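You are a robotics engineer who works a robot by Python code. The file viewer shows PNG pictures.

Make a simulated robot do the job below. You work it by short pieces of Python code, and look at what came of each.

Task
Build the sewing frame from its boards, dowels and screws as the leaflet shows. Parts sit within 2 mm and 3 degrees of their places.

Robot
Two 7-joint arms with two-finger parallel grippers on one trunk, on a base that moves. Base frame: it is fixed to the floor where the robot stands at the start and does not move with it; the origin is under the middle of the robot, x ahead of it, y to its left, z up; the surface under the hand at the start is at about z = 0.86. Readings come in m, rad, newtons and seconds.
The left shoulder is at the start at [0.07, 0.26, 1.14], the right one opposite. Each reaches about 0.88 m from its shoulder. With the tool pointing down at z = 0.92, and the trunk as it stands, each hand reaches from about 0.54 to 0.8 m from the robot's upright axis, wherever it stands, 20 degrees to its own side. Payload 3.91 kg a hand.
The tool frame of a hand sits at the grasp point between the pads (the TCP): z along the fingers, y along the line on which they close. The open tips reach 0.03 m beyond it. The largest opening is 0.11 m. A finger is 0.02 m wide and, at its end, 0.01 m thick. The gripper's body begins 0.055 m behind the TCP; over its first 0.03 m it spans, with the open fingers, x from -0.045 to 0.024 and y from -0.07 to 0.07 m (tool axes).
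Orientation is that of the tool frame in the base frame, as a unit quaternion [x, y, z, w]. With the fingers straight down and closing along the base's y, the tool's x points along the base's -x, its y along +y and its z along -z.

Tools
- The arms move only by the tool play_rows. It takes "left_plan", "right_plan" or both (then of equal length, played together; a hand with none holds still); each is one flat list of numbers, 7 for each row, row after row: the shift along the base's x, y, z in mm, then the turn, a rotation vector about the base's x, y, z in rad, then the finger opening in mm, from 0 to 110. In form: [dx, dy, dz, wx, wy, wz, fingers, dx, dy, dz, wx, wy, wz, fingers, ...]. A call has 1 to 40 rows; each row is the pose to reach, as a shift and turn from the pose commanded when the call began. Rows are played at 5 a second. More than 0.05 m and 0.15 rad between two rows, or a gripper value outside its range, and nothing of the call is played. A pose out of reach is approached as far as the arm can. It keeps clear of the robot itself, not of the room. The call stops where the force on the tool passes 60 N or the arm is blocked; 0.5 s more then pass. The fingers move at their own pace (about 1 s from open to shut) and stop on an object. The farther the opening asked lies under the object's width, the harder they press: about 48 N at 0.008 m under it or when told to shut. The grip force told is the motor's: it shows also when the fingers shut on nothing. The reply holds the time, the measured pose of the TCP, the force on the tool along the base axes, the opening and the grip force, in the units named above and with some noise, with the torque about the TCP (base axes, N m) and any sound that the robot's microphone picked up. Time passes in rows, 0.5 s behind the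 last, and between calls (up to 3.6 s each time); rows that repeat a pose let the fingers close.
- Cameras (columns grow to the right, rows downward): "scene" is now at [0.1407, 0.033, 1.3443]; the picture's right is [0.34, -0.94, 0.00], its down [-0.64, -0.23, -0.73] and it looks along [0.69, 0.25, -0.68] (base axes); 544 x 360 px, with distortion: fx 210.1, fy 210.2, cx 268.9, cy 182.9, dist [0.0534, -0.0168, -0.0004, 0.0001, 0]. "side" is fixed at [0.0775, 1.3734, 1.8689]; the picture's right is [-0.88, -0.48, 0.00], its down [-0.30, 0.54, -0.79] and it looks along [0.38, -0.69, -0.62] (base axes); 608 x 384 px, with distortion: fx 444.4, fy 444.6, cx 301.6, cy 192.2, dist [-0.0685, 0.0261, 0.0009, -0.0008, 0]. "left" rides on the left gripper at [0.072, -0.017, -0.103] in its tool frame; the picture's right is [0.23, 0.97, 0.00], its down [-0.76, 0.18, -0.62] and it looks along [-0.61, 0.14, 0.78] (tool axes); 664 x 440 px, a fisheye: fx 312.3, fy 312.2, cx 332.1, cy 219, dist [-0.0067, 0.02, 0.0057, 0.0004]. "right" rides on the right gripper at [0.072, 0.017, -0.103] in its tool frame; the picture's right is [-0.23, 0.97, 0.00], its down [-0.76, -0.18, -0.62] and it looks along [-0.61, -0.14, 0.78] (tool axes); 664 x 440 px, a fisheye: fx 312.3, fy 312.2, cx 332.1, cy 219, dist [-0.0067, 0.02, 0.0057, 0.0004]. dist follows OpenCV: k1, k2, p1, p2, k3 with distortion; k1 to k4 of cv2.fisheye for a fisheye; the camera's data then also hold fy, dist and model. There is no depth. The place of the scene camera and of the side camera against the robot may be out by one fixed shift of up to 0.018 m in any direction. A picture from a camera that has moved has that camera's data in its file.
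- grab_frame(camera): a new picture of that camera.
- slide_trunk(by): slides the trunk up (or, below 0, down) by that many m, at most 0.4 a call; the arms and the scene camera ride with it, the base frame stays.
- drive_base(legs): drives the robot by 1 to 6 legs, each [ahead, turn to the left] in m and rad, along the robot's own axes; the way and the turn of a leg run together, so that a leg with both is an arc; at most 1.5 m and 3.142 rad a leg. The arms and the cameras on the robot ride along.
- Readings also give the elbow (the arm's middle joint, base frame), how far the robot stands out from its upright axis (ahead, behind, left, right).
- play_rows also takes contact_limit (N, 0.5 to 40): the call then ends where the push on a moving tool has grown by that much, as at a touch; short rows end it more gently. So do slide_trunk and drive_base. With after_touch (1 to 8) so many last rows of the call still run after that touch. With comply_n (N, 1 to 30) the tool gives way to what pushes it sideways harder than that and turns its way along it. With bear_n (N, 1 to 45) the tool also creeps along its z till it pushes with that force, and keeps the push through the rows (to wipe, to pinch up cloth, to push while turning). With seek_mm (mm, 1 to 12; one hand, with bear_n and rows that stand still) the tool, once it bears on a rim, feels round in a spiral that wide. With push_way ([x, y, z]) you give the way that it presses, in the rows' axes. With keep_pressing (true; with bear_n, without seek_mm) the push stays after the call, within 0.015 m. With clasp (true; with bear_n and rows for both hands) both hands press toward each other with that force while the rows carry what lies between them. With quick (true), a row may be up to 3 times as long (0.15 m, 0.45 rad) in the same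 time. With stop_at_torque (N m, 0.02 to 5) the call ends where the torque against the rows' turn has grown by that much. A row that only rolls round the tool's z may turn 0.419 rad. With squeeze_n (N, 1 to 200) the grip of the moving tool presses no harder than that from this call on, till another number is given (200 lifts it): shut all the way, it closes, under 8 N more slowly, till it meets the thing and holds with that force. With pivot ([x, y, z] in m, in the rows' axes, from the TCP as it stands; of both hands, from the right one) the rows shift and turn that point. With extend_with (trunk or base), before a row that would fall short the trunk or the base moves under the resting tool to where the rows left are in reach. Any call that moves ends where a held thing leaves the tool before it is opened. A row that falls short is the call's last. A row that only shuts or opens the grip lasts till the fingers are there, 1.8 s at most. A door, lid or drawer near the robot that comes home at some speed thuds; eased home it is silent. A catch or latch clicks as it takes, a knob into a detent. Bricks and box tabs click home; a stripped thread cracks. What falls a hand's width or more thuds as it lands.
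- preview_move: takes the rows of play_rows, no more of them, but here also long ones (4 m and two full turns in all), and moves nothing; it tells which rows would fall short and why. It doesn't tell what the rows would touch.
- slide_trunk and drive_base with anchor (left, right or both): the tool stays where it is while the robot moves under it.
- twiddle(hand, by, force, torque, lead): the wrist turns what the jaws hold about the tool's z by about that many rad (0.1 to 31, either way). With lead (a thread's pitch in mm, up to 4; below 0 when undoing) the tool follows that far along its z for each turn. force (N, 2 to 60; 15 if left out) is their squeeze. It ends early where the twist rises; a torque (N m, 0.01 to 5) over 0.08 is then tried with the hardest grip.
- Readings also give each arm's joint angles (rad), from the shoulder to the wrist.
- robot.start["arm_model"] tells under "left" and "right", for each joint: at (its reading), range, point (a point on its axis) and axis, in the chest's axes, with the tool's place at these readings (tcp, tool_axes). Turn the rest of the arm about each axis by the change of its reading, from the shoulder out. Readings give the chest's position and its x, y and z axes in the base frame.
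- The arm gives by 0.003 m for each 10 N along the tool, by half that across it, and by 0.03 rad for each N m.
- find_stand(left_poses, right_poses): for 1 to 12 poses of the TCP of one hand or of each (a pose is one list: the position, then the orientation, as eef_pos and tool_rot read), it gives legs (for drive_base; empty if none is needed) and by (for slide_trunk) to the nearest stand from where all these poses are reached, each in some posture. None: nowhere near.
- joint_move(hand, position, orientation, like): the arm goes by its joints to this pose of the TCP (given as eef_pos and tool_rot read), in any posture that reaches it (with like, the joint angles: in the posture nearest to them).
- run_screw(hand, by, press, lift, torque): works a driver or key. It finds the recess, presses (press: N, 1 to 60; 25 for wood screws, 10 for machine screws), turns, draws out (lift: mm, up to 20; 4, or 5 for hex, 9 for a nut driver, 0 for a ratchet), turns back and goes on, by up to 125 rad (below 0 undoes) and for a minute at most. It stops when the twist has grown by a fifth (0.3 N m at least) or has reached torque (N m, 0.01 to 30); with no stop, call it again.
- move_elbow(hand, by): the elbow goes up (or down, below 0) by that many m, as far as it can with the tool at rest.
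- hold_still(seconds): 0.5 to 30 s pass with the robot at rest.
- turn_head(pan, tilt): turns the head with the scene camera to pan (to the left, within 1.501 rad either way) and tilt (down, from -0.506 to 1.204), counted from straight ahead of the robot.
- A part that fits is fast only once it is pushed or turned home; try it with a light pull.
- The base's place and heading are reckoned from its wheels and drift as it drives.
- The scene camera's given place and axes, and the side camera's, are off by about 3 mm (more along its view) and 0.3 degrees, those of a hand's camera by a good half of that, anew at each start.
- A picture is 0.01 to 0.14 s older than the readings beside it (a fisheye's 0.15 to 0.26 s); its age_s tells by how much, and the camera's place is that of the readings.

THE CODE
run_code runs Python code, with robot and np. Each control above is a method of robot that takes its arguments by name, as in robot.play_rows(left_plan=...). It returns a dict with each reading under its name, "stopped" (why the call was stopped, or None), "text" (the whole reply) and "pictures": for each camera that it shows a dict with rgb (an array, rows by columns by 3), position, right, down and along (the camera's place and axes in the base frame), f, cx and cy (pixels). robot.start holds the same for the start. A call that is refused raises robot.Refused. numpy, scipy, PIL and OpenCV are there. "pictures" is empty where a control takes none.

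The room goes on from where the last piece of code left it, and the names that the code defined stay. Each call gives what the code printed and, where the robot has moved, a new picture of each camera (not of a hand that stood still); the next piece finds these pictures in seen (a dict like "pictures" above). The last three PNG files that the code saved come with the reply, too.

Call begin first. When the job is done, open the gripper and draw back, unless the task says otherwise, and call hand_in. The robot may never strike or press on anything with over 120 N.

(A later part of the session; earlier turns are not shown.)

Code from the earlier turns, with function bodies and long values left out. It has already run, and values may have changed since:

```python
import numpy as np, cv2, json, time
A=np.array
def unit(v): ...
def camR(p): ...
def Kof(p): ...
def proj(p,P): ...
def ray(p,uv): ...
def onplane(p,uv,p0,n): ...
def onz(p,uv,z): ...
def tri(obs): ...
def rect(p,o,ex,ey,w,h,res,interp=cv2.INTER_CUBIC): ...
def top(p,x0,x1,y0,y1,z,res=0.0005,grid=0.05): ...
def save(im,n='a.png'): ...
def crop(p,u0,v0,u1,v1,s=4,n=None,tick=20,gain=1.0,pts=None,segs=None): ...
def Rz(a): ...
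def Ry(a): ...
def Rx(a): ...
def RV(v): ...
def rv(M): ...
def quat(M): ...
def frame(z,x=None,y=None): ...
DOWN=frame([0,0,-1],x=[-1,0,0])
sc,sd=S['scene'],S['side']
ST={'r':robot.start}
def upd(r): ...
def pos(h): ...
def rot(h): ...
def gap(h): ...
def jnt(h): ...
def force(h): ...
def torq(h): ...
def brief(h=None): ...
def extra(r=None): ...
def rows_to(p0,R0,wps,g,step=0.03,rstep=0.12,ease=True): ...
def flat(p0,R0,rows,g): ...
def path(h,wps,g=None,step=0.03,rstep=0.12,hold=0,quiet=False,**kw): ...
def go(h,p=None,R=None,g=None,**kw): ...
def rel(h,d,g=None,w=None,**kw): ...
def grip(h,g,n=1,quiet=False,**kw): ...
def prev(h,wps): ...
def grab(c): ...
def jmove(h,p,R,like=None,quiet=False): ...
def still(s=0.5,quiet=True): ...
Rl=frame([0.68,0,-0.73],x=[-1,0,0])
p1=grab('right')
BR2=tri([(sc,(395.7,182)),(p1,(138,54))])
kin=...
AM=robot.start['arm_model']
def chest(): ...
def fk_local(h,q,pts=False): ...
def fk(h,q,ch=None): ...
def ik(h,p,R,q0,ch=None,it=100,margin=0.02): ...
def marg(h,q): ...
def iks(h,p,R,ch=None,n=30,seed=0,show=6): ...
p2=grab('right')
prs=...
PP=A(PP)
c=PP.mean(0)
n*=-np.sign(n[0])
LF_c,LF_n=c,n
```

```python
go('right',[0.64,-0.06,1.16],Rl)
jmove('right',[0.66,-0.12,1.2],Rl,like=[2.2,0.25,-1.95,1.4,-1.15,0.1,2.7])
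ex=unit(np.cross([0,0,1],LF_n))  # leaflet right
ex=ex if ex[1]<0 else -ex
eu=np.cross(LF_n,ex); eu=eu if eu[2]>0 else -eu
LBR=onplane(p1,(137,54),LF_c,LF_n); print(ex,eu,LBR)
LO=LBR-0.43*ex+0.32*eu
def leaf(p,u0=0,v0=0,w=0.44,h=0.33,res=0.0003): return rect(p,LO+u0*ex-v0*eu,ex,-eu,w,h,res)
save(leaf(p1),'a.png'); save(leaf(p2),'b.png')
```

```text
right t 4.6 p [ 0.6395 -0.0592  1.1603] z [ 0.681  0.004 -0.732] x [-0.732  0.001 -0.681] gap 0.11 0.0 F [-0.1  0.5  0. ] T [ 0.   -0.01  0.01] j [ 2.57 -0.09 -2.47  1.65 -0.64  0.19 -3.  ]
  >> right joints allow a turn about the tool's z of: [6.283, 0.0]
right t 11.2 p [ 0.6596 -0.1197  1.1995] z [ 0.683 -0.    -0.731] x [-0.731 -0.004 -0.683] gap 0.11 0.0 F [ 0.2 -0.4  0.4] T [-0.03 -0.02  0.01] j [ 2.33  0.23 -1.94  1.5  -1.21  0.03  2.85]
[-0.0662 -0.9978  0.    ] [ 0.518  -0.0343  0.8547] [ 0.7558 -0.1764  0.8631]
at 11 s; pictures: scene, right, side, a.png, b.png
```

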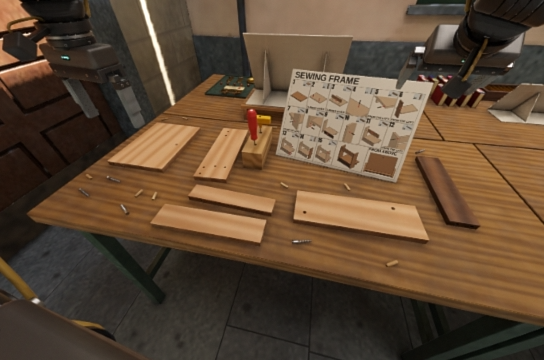

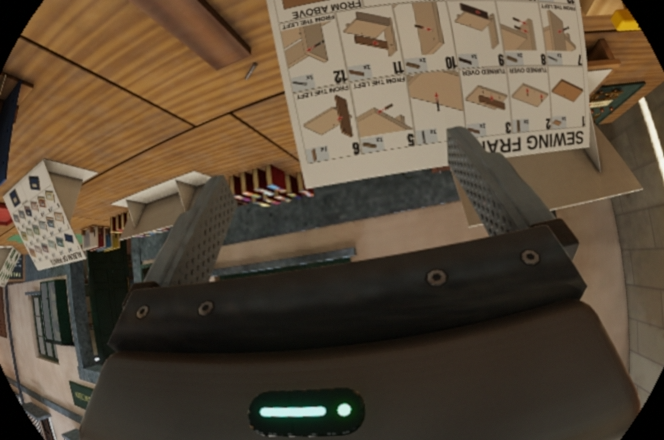

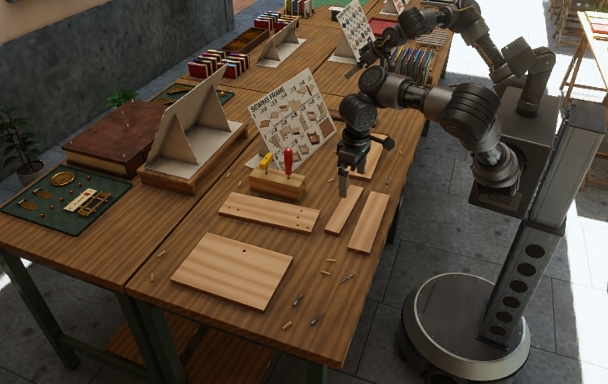

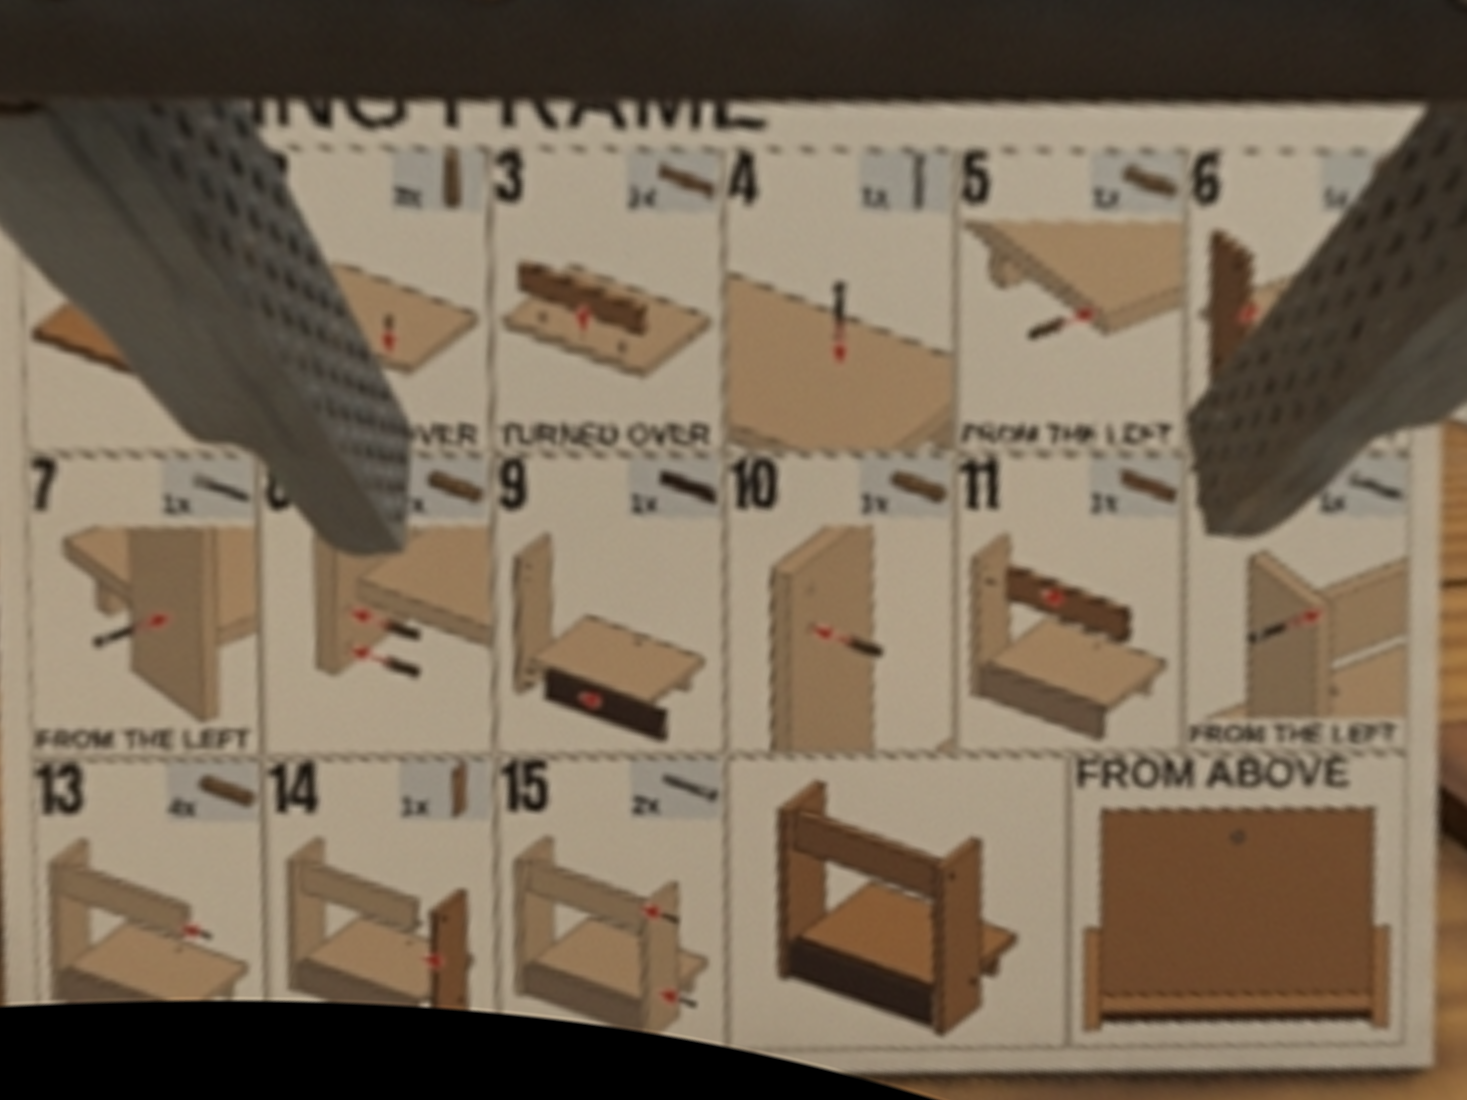

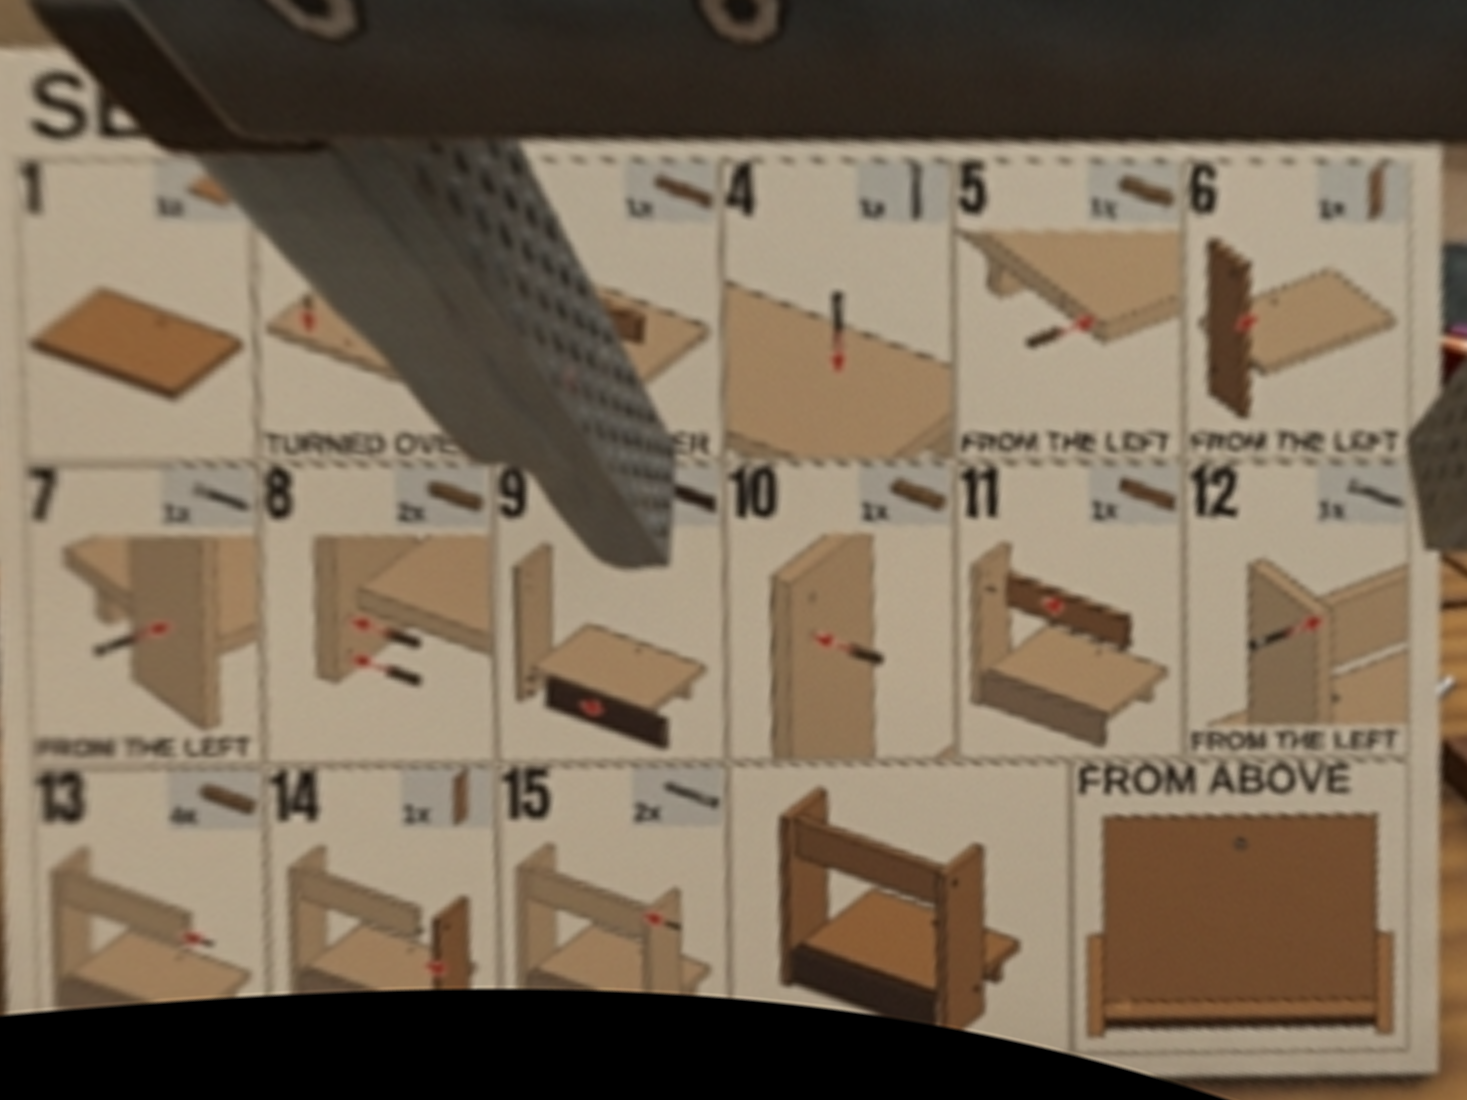

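```python
def leafpose(u,v,d=0.06):
    T=LO+u*ex-v*eu
    return T+LF_n*d+A([0,0,0.0])
LV={}
for key,(u,v) in {'56':(0.355,0.085),'1112':(0.355,0.175),'fin':(0.34,0.245)}.items():
    P=leafpose(u,v); t=prev('right',[(P,Rl)]); print(key,P,t)
    if 'every' in t:
        go('right',P,Rl,step=0.025); LV[key]=grab('right')
save(leaf(LV['56'],0.275,0.04,0.16,0.1,0.00012),'a.png')
save(leaf(LV['1112'],0.275,0.13,0.16,0.1,0.00012),'b.png')
save(leaf(LV['fin'],0.21,0.22,0.22,0.1,0.00015),'c.png')
```

```text
56 [ 0.8313 -0.1062  1.0951] every row is in reach
right t 13.4 p [ 0.8315 -0.1054  1.0948] z [ 0.675 -0.    -0.738] x [-0.738  0.006 -0.675] gap 0.11 0.1 F [ 0.2  0.3 -0.2] T [ 0.    0.01 -0.01] j [ 1.91 -0.16 -2.24  0.42 -0.93  0.33  2.4 ]
  >> right joints allow a turn about the tool's z of: [0.698, -5.76]
1112 [ 0.7847 -0.1031  1.0182] every row is in reach
right t 14.8 p [ 0.7848 -0.1042  1.0195] z [ 0.688  0.001 -0.726] x [-0.726  0.003 -0.687] gap 0.11 0.0 F [-0.6  1.   0.7] T [ 0.   -0.01 -0.01] j [ 1.88  0.09 -2.    1.04 -0.95 -0.16  2.57]
  >> right joints allow a turn about the tool's z of: [4.014, -5.934]
fin [ 0.7494 -0.0858  0.9584] every row is in reach
right t 15.9 p [ 0.7492 -0.0857  0.9564] z [ 0.683 -0.007 -0.73 ] x [-0.731 -0.003 -0.683] gap 0.11 0.1 F [ 0.6 -0.7  0.8] T [-0.01 -0.02 -0.01] j [ 1.81  0.1  -2.    1.22 -0.96 -0.33  2.7 ]
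  >> right joints allow a turn about the tool's z of: [3.84, -5.934]
at 16 s; pictures: scene, right, side, a.png, b.png, c.png
```

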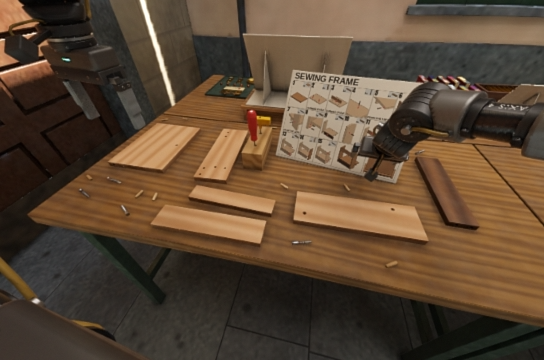

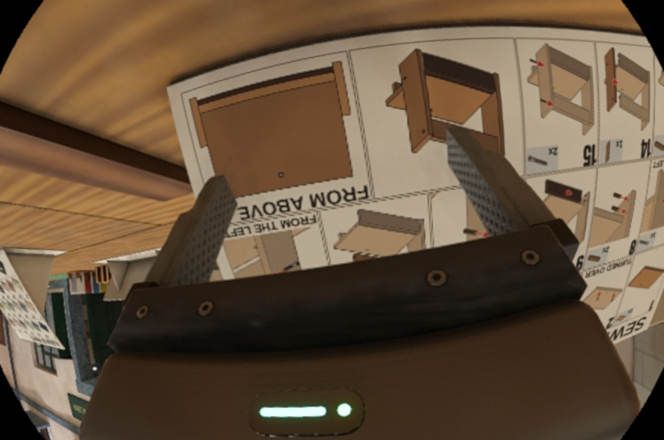

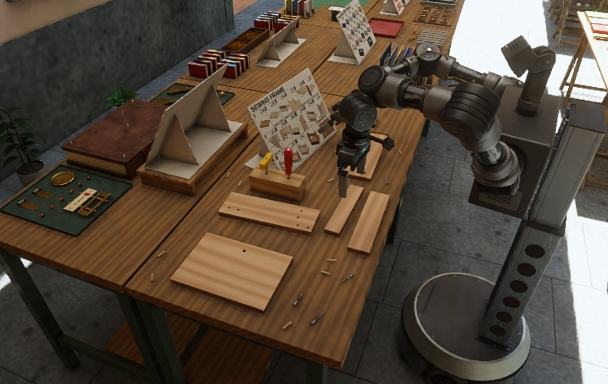

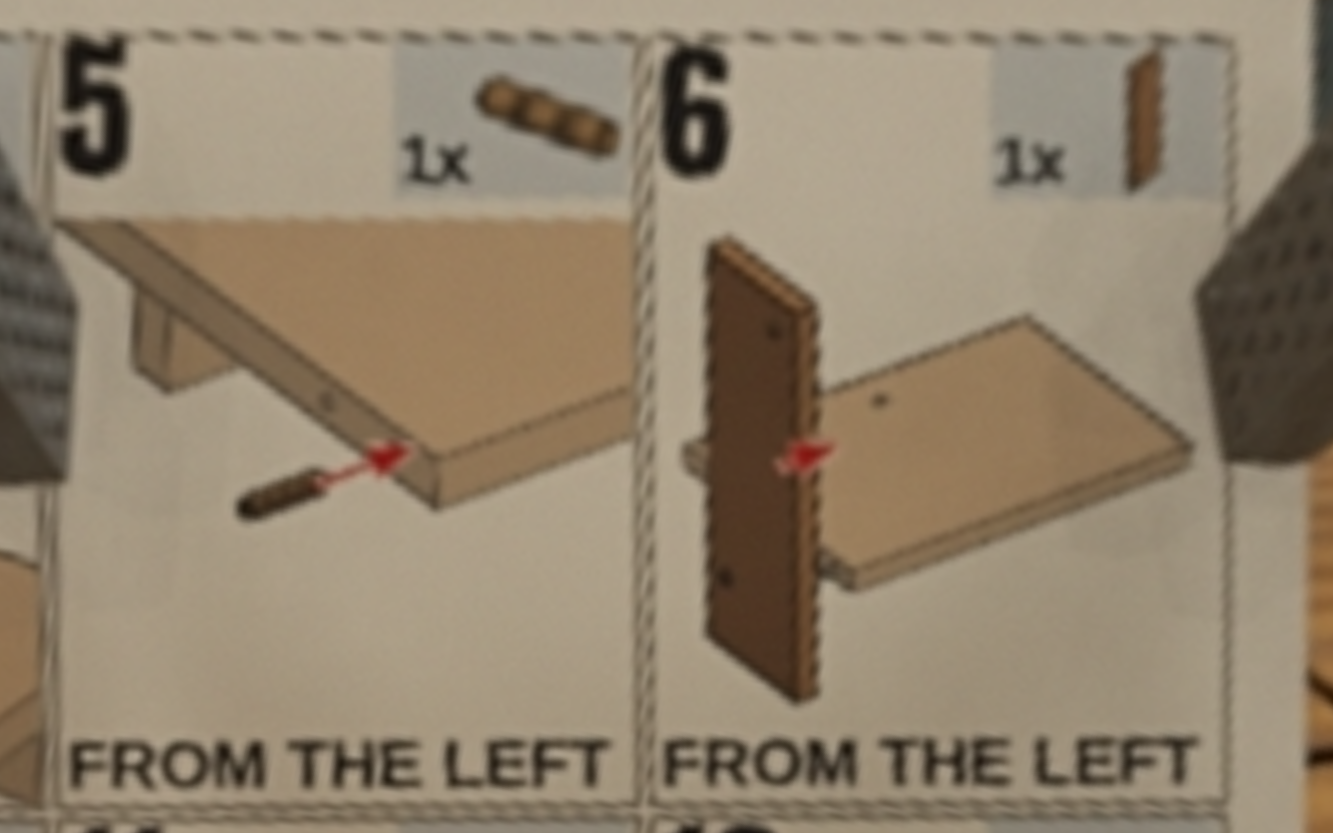

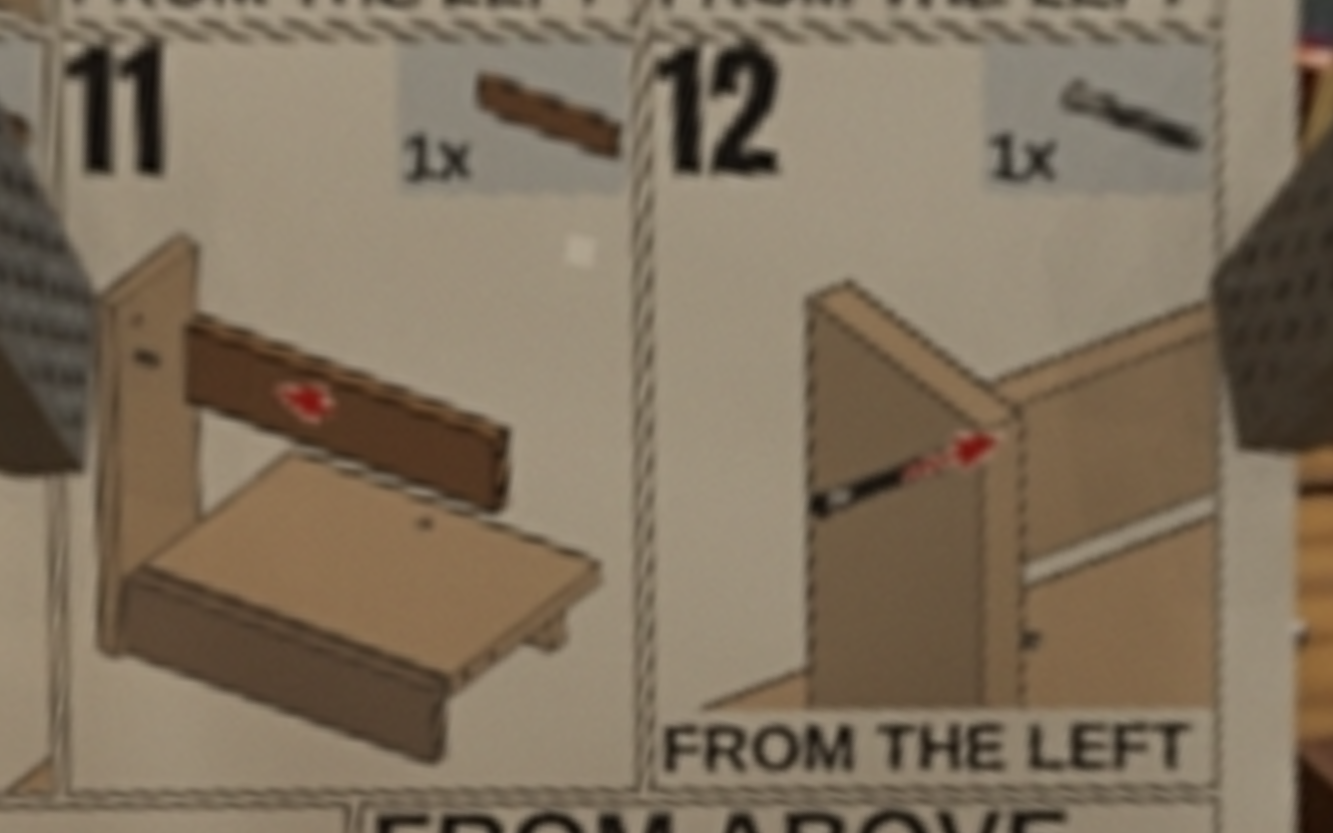

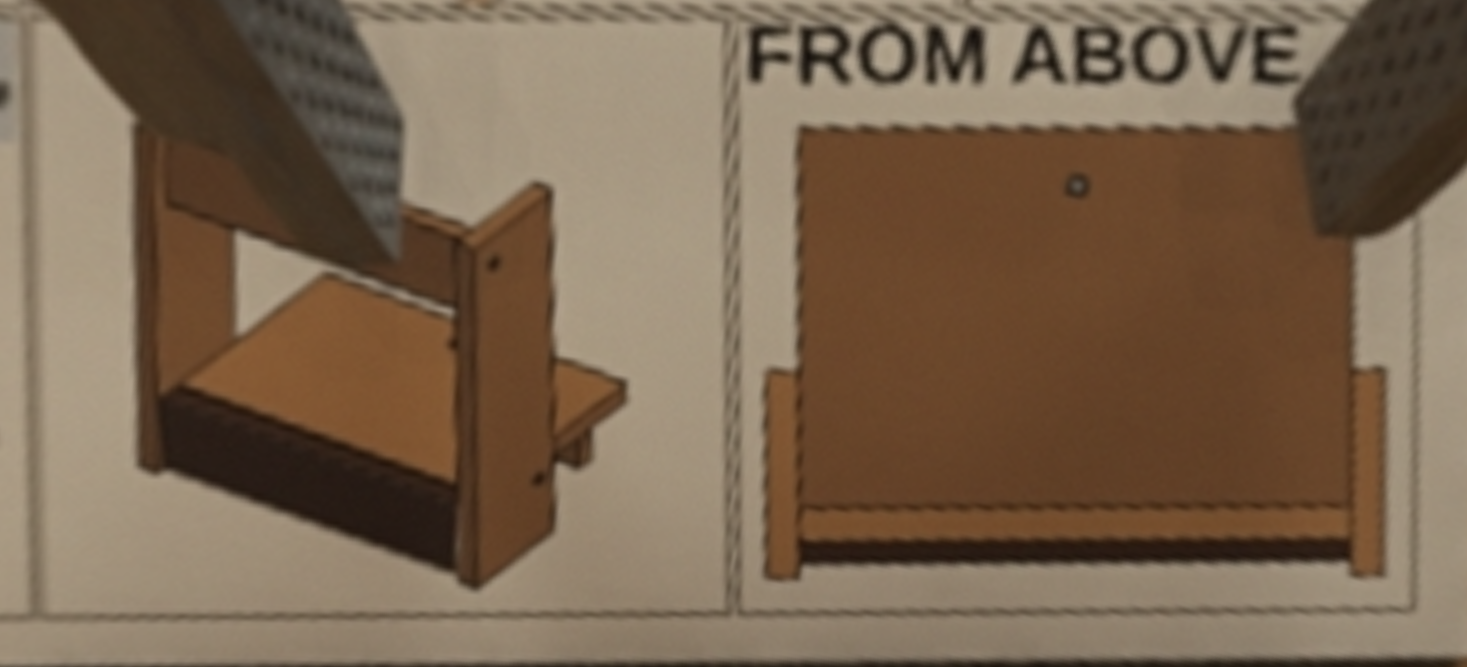

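```python
go('right',leafpose(0.27,0.225,0.075),Rl); LV['fin2']=grab('right')
path('right',[([0.70,-0.08,1.08],Rl),([0.66,-0.28,1.15],Rl)])
jmove('left',[0.66,0.16,1.2],Rl,like=[2.2,0.25,-1.95,1.4,-1.15,0.1,2.7])
for key,(u,v) in {'12':(0.075,0.085),'34':(0.215,0.085),'910':(0.215,0.175),'78':(0.075,0.175),'1314':(0.095,0.24)}.items():
    P=leafpose(u,v); t=prev('left',[(P,Rl)]); print(key,P,t)
```

```text
right t 17.1 p [ 0.7507 -0.0151  0.9847] z [ 0.68   0.002 -0.734] x [-0.734  0.001 -0.68 ] gap 0.11 0.0 F [-1.2 -0.8  0.2] T [-0.02 -0.01 -0.02] j [ 1.82 -0.08 -1.97  1.02 -1.02 -0.25  2.7 ]
  >> right joints allow a turn about the tool's z of: [3.491, -6.109]
right t 20.2 p [ 0.661  -0.2805  1.1501] z [ 0.681  0.007 -0.732] x [-0.732 -0.002 -0.681] gap 0.11 0.1 F [-0.8 -0.2 -0.2] T [-0.01  0.01 -0.01] j [ 2.18  0.65 -1.85  1.69 -1.23 -0.14  2.6 ]
  >> right joints allow a turn about the tool's z of: [0.349, -5.76]
left t 25.7 p [0.6603 0.1604 1.2002] z [ 0.68   0.    -0.734] x [-0.734  0.004 -0.68 ] gap 0.11 0.0 F [ 0.3 -0.9 -0.1] T [0. 0. 0.] j [ 2.31  0.33 -1.92  1.55 -1.22  0.    2.79]
12 [0.8499 0.1732 1.0951] every row is in reach
34 [0.8406 0.0335 1.0951] left hand would fall short: row 1 (row 1: joint 3 at its end (1 is at the shoulder); short by 0.022 m and 0.0 rad; another posture of the arm reaches the last pose; with extend_with the robot looks for a place from which the rows are in reach)
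910 [0.794  0.0366 1.0182] every row is in reach
78 [0.8032 0.1763 1.0182] every row is in reach
1314 [0.7682 0.1585 0.9627] every row is in reach
at 26 s; pictures: scene, right, left, side
```

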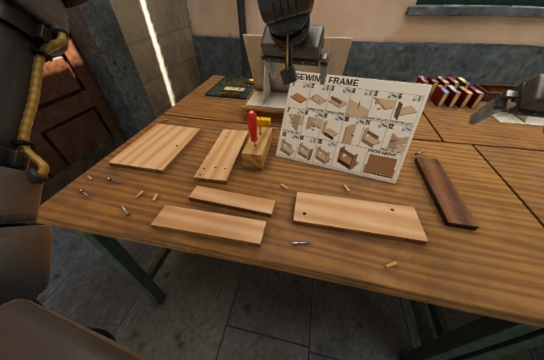

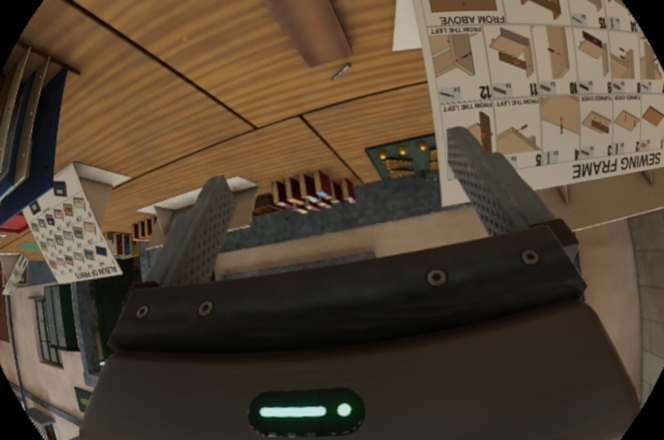

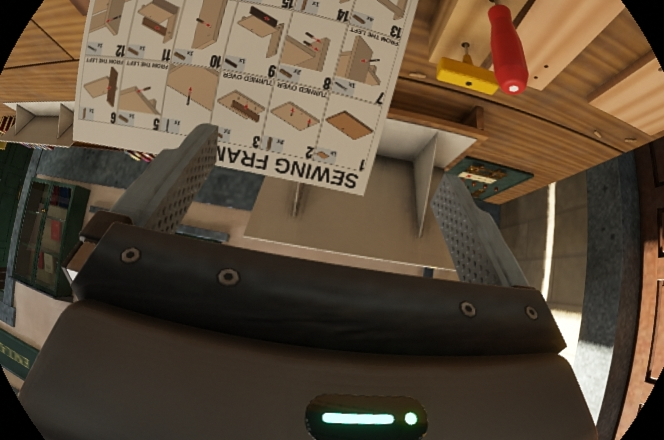

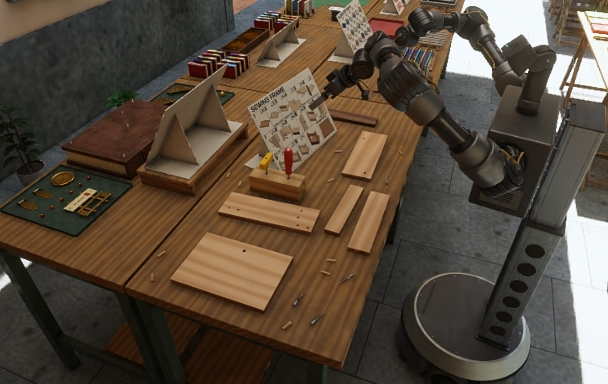

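```python
for key,(u,v) in {'12':(0.08,0.085),'34':(0.19,0.085),'910':(0.215,0.175),'78':(0.085,0.175),'1314':(0.095,0.24),'15':(0.19,0.24)}.items():
    P=leafpose(u,v,0.065); t=prev('left',[(P,Rl)]); print(key,P,t)
    if 'every' in t:
        go('left',P,Rl,step=0.025,quiet=True); LV[key]=grab('left')
go('left',[0.68,0.12,1.12],Rl)
save(leaf(LV['12'],0.0,0.04,0.16,0.1,0.00012),'a.png')
save(leaf(LV['34'],0.135,0.04,0.16,0.1,0.00012),'b.png')
save(leaf(LV['78'],0.0,0.13,0.16,0.1,0.00012),'c.png')
```

```text
12 [0.8453 0.1685 1.0977] every row is in reach
34 [0.838  0.0587 1.0977] left hand would fall short: row 1 (row 1: joint 3 at its end (1 is at the shoulder); short by 0.012 m and 0.0 rad; another posture of the arm reaches the last pose; with extend_with the robot looks for a place from which the rows are in reach)
910 [0.7897 0.0368 1.0208] every row is in reach
78 [0.7983 0.1666 1.0208] every row is in reach
1314 [0.764  0.1588 0.9653] every row is in reach
15 [0.7577 0.064  0.9653] every row is in reach
left t 35.6 p [0.6816 0.1189 1.1197] z [ 0.683  0.008 -0.73 ] x [-0.731  0.001 -0.683] gap 0.11 0.0 F [-0.8 -0.6  0.9] T [0.   0.   0.01] j [ 2.12  0.25 -1.86  1.52 -1.23 -0.18  2.84]
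  >> left joints allow a turn about the tool's z of: [6.109, -0.175]
Traceback (most recent call last):
  File "code11", line 8, in <module>
    save(leaf(LV['34'],0.135,0.04,0.16,0.1,0.00012),'b.png')
              ~~^^^^^^
KeyError: '34'
at 36 s; pictures: scene, left, side, a.png
```

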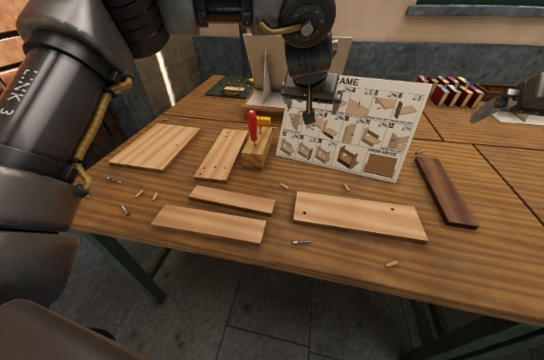

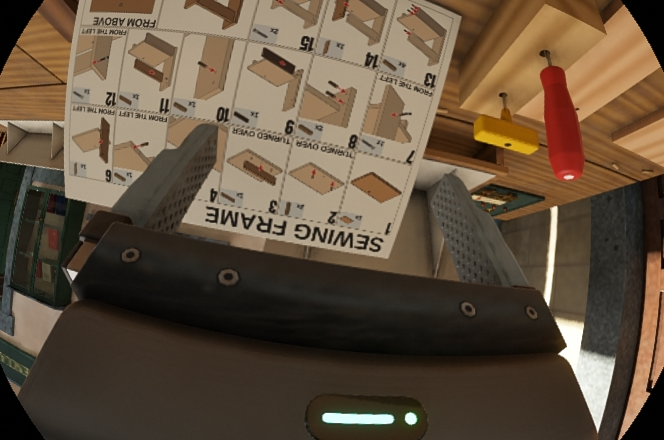

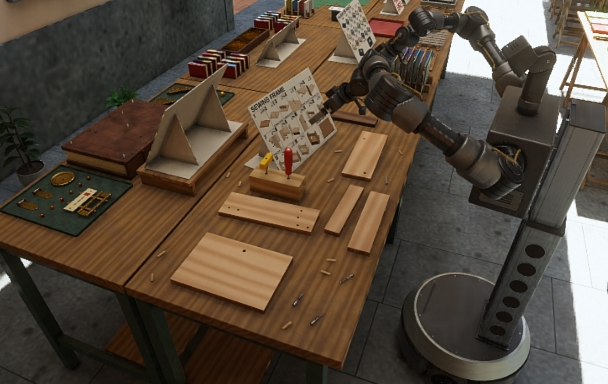

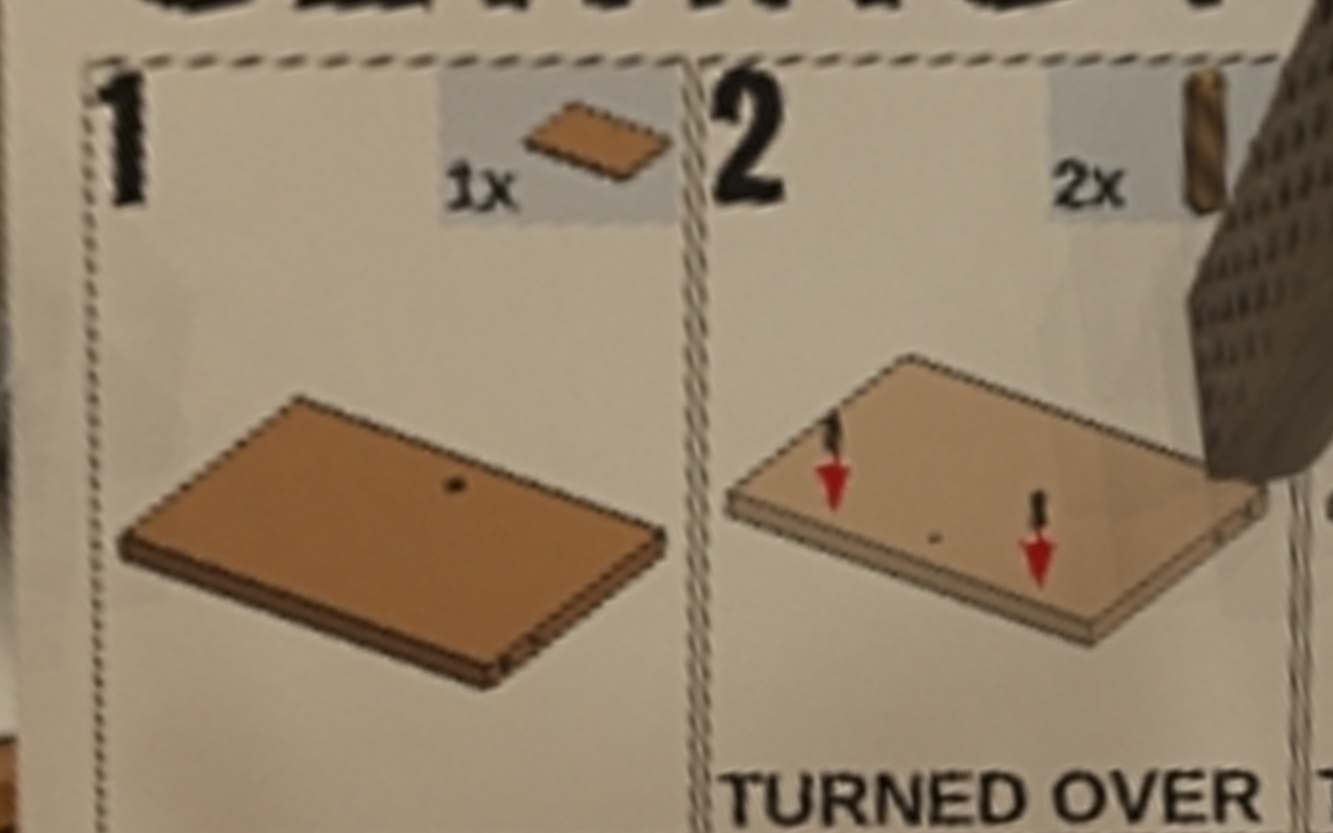

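```python
save(leaf(LV['910'],0.135,0.13,0.16,0.1,0.00012),'a.png')
save(leaf(LV['1314'],0.0,0.22,0.16,0.1,0.00012),'b.png')
save(np.hstack([leaf(LV['15'],0.14,0.22,0.08,0.1,0.00013),leaf(LV['fin2'],0.215,0.22,0.11,0.1,0.00013)]),'c.png')
```

```text
at 36 s; pictures: a.png, b.png, c.png
```

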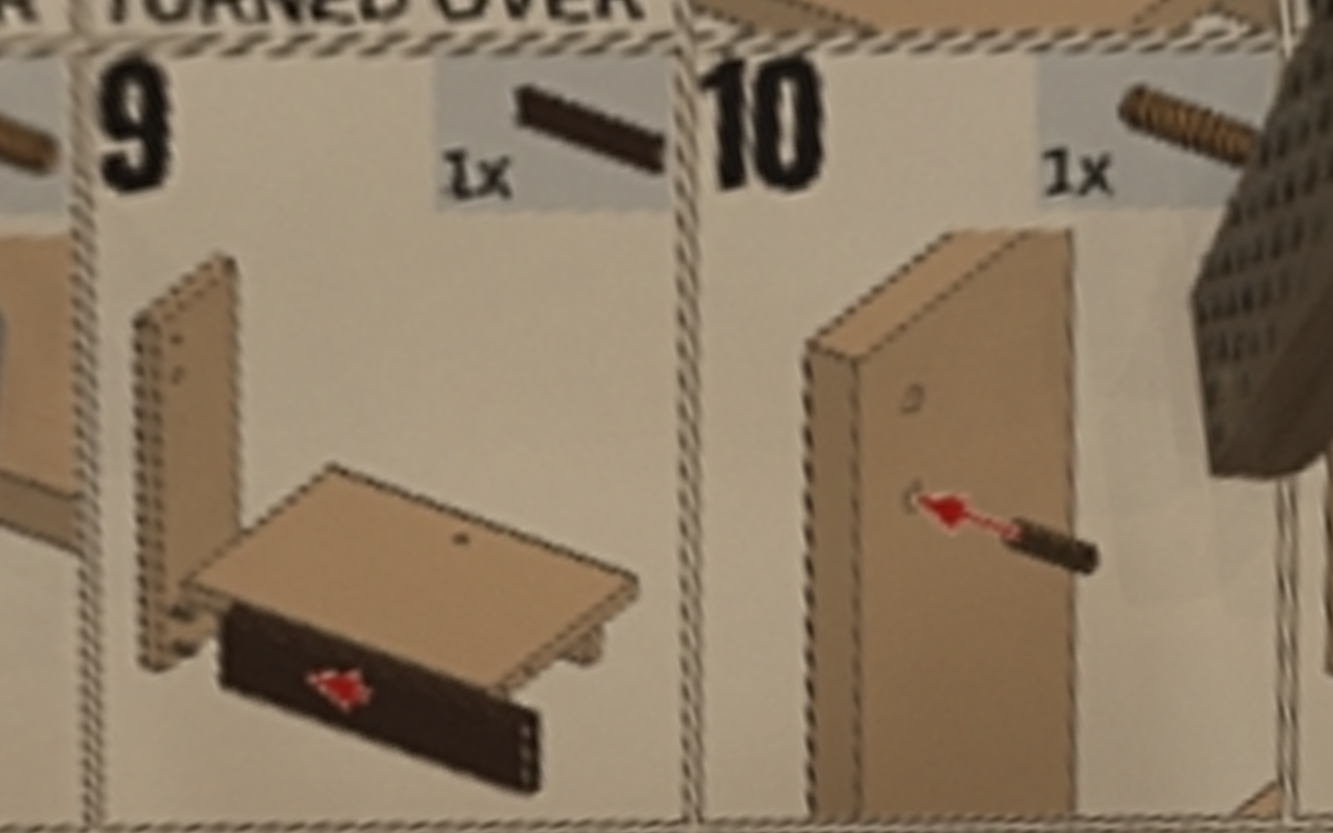

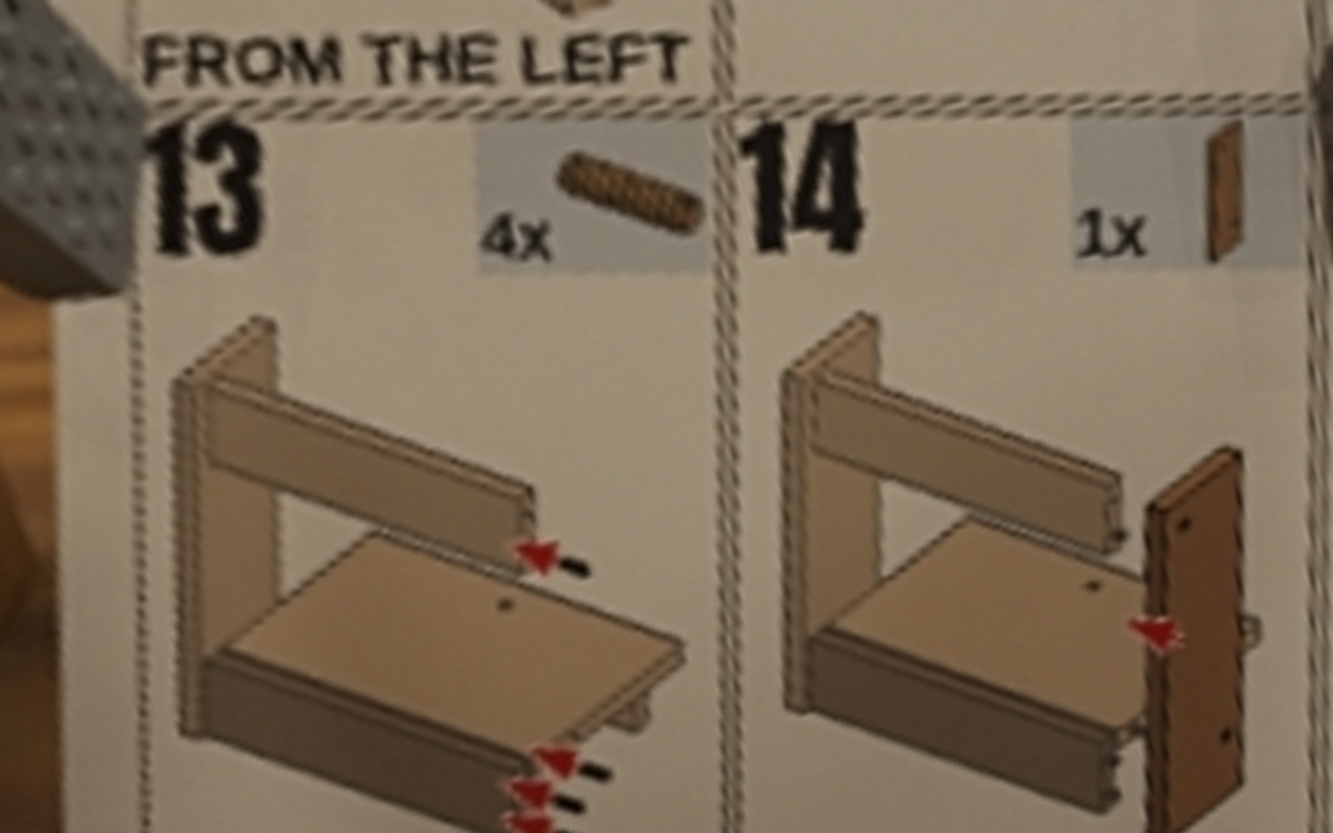

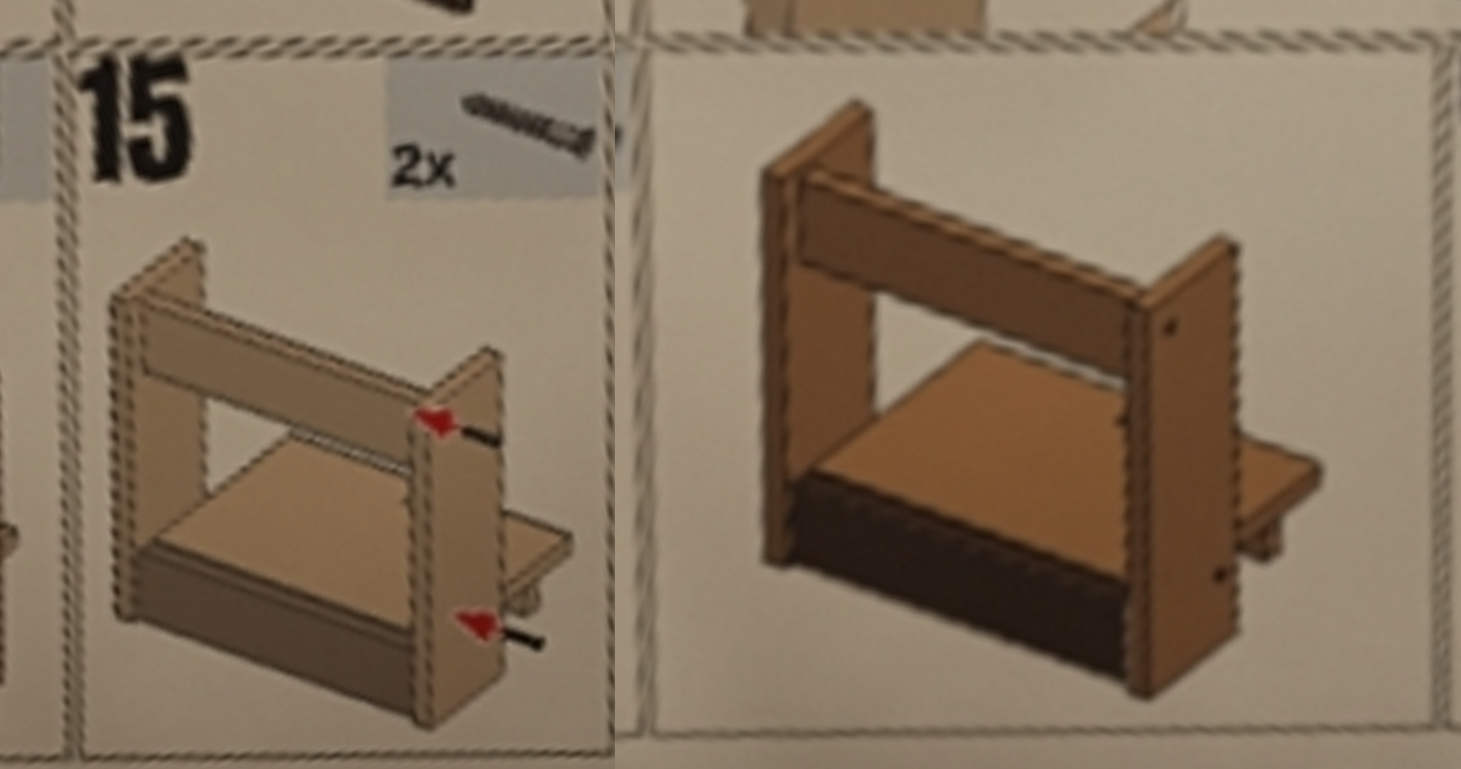

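```python
P=leafpose(0.18,0.09,0.08); t=prev('left',[(P,Rl)]); print(P,t)
if 'every' in t:
    go('left',P,Rl,step=0.025,quiet=True); LV['34']=grab('left')
go('left',[0.66,0.14,1.15],Rl)
save(leaf(LV['34'],0.135,0.04,0.16,0.1,0.00012),'a.png')
save(leaf(LV['78'],0.0,0.13,0.16,0.1,0.00012),'b.png')
save(leaf(LV['1314'],0.0,0.24,0.16,0.1,0.00012),'c.png')
```

```text
[0.8233 0.0697 1.1013] every row is in reach
left t 39.7 p [0.6607 0.1404 1.1504] z [ 0.689 -0.002 -0.725] x [-0.725 -0.001 -0.689] gap 0.11 0.1 F [0.4 0.1 0.4] T [ 0.04  0.04 -0.07] j [ 2.17  0.32 -1.82  1.62 -1.28 -0.16  2.86]
  >> left joints allow a turn about the tool's z of: [6.109, -0.175]
at 40 s; pictures: scene, left, side, a.png, b.png, c.png
```

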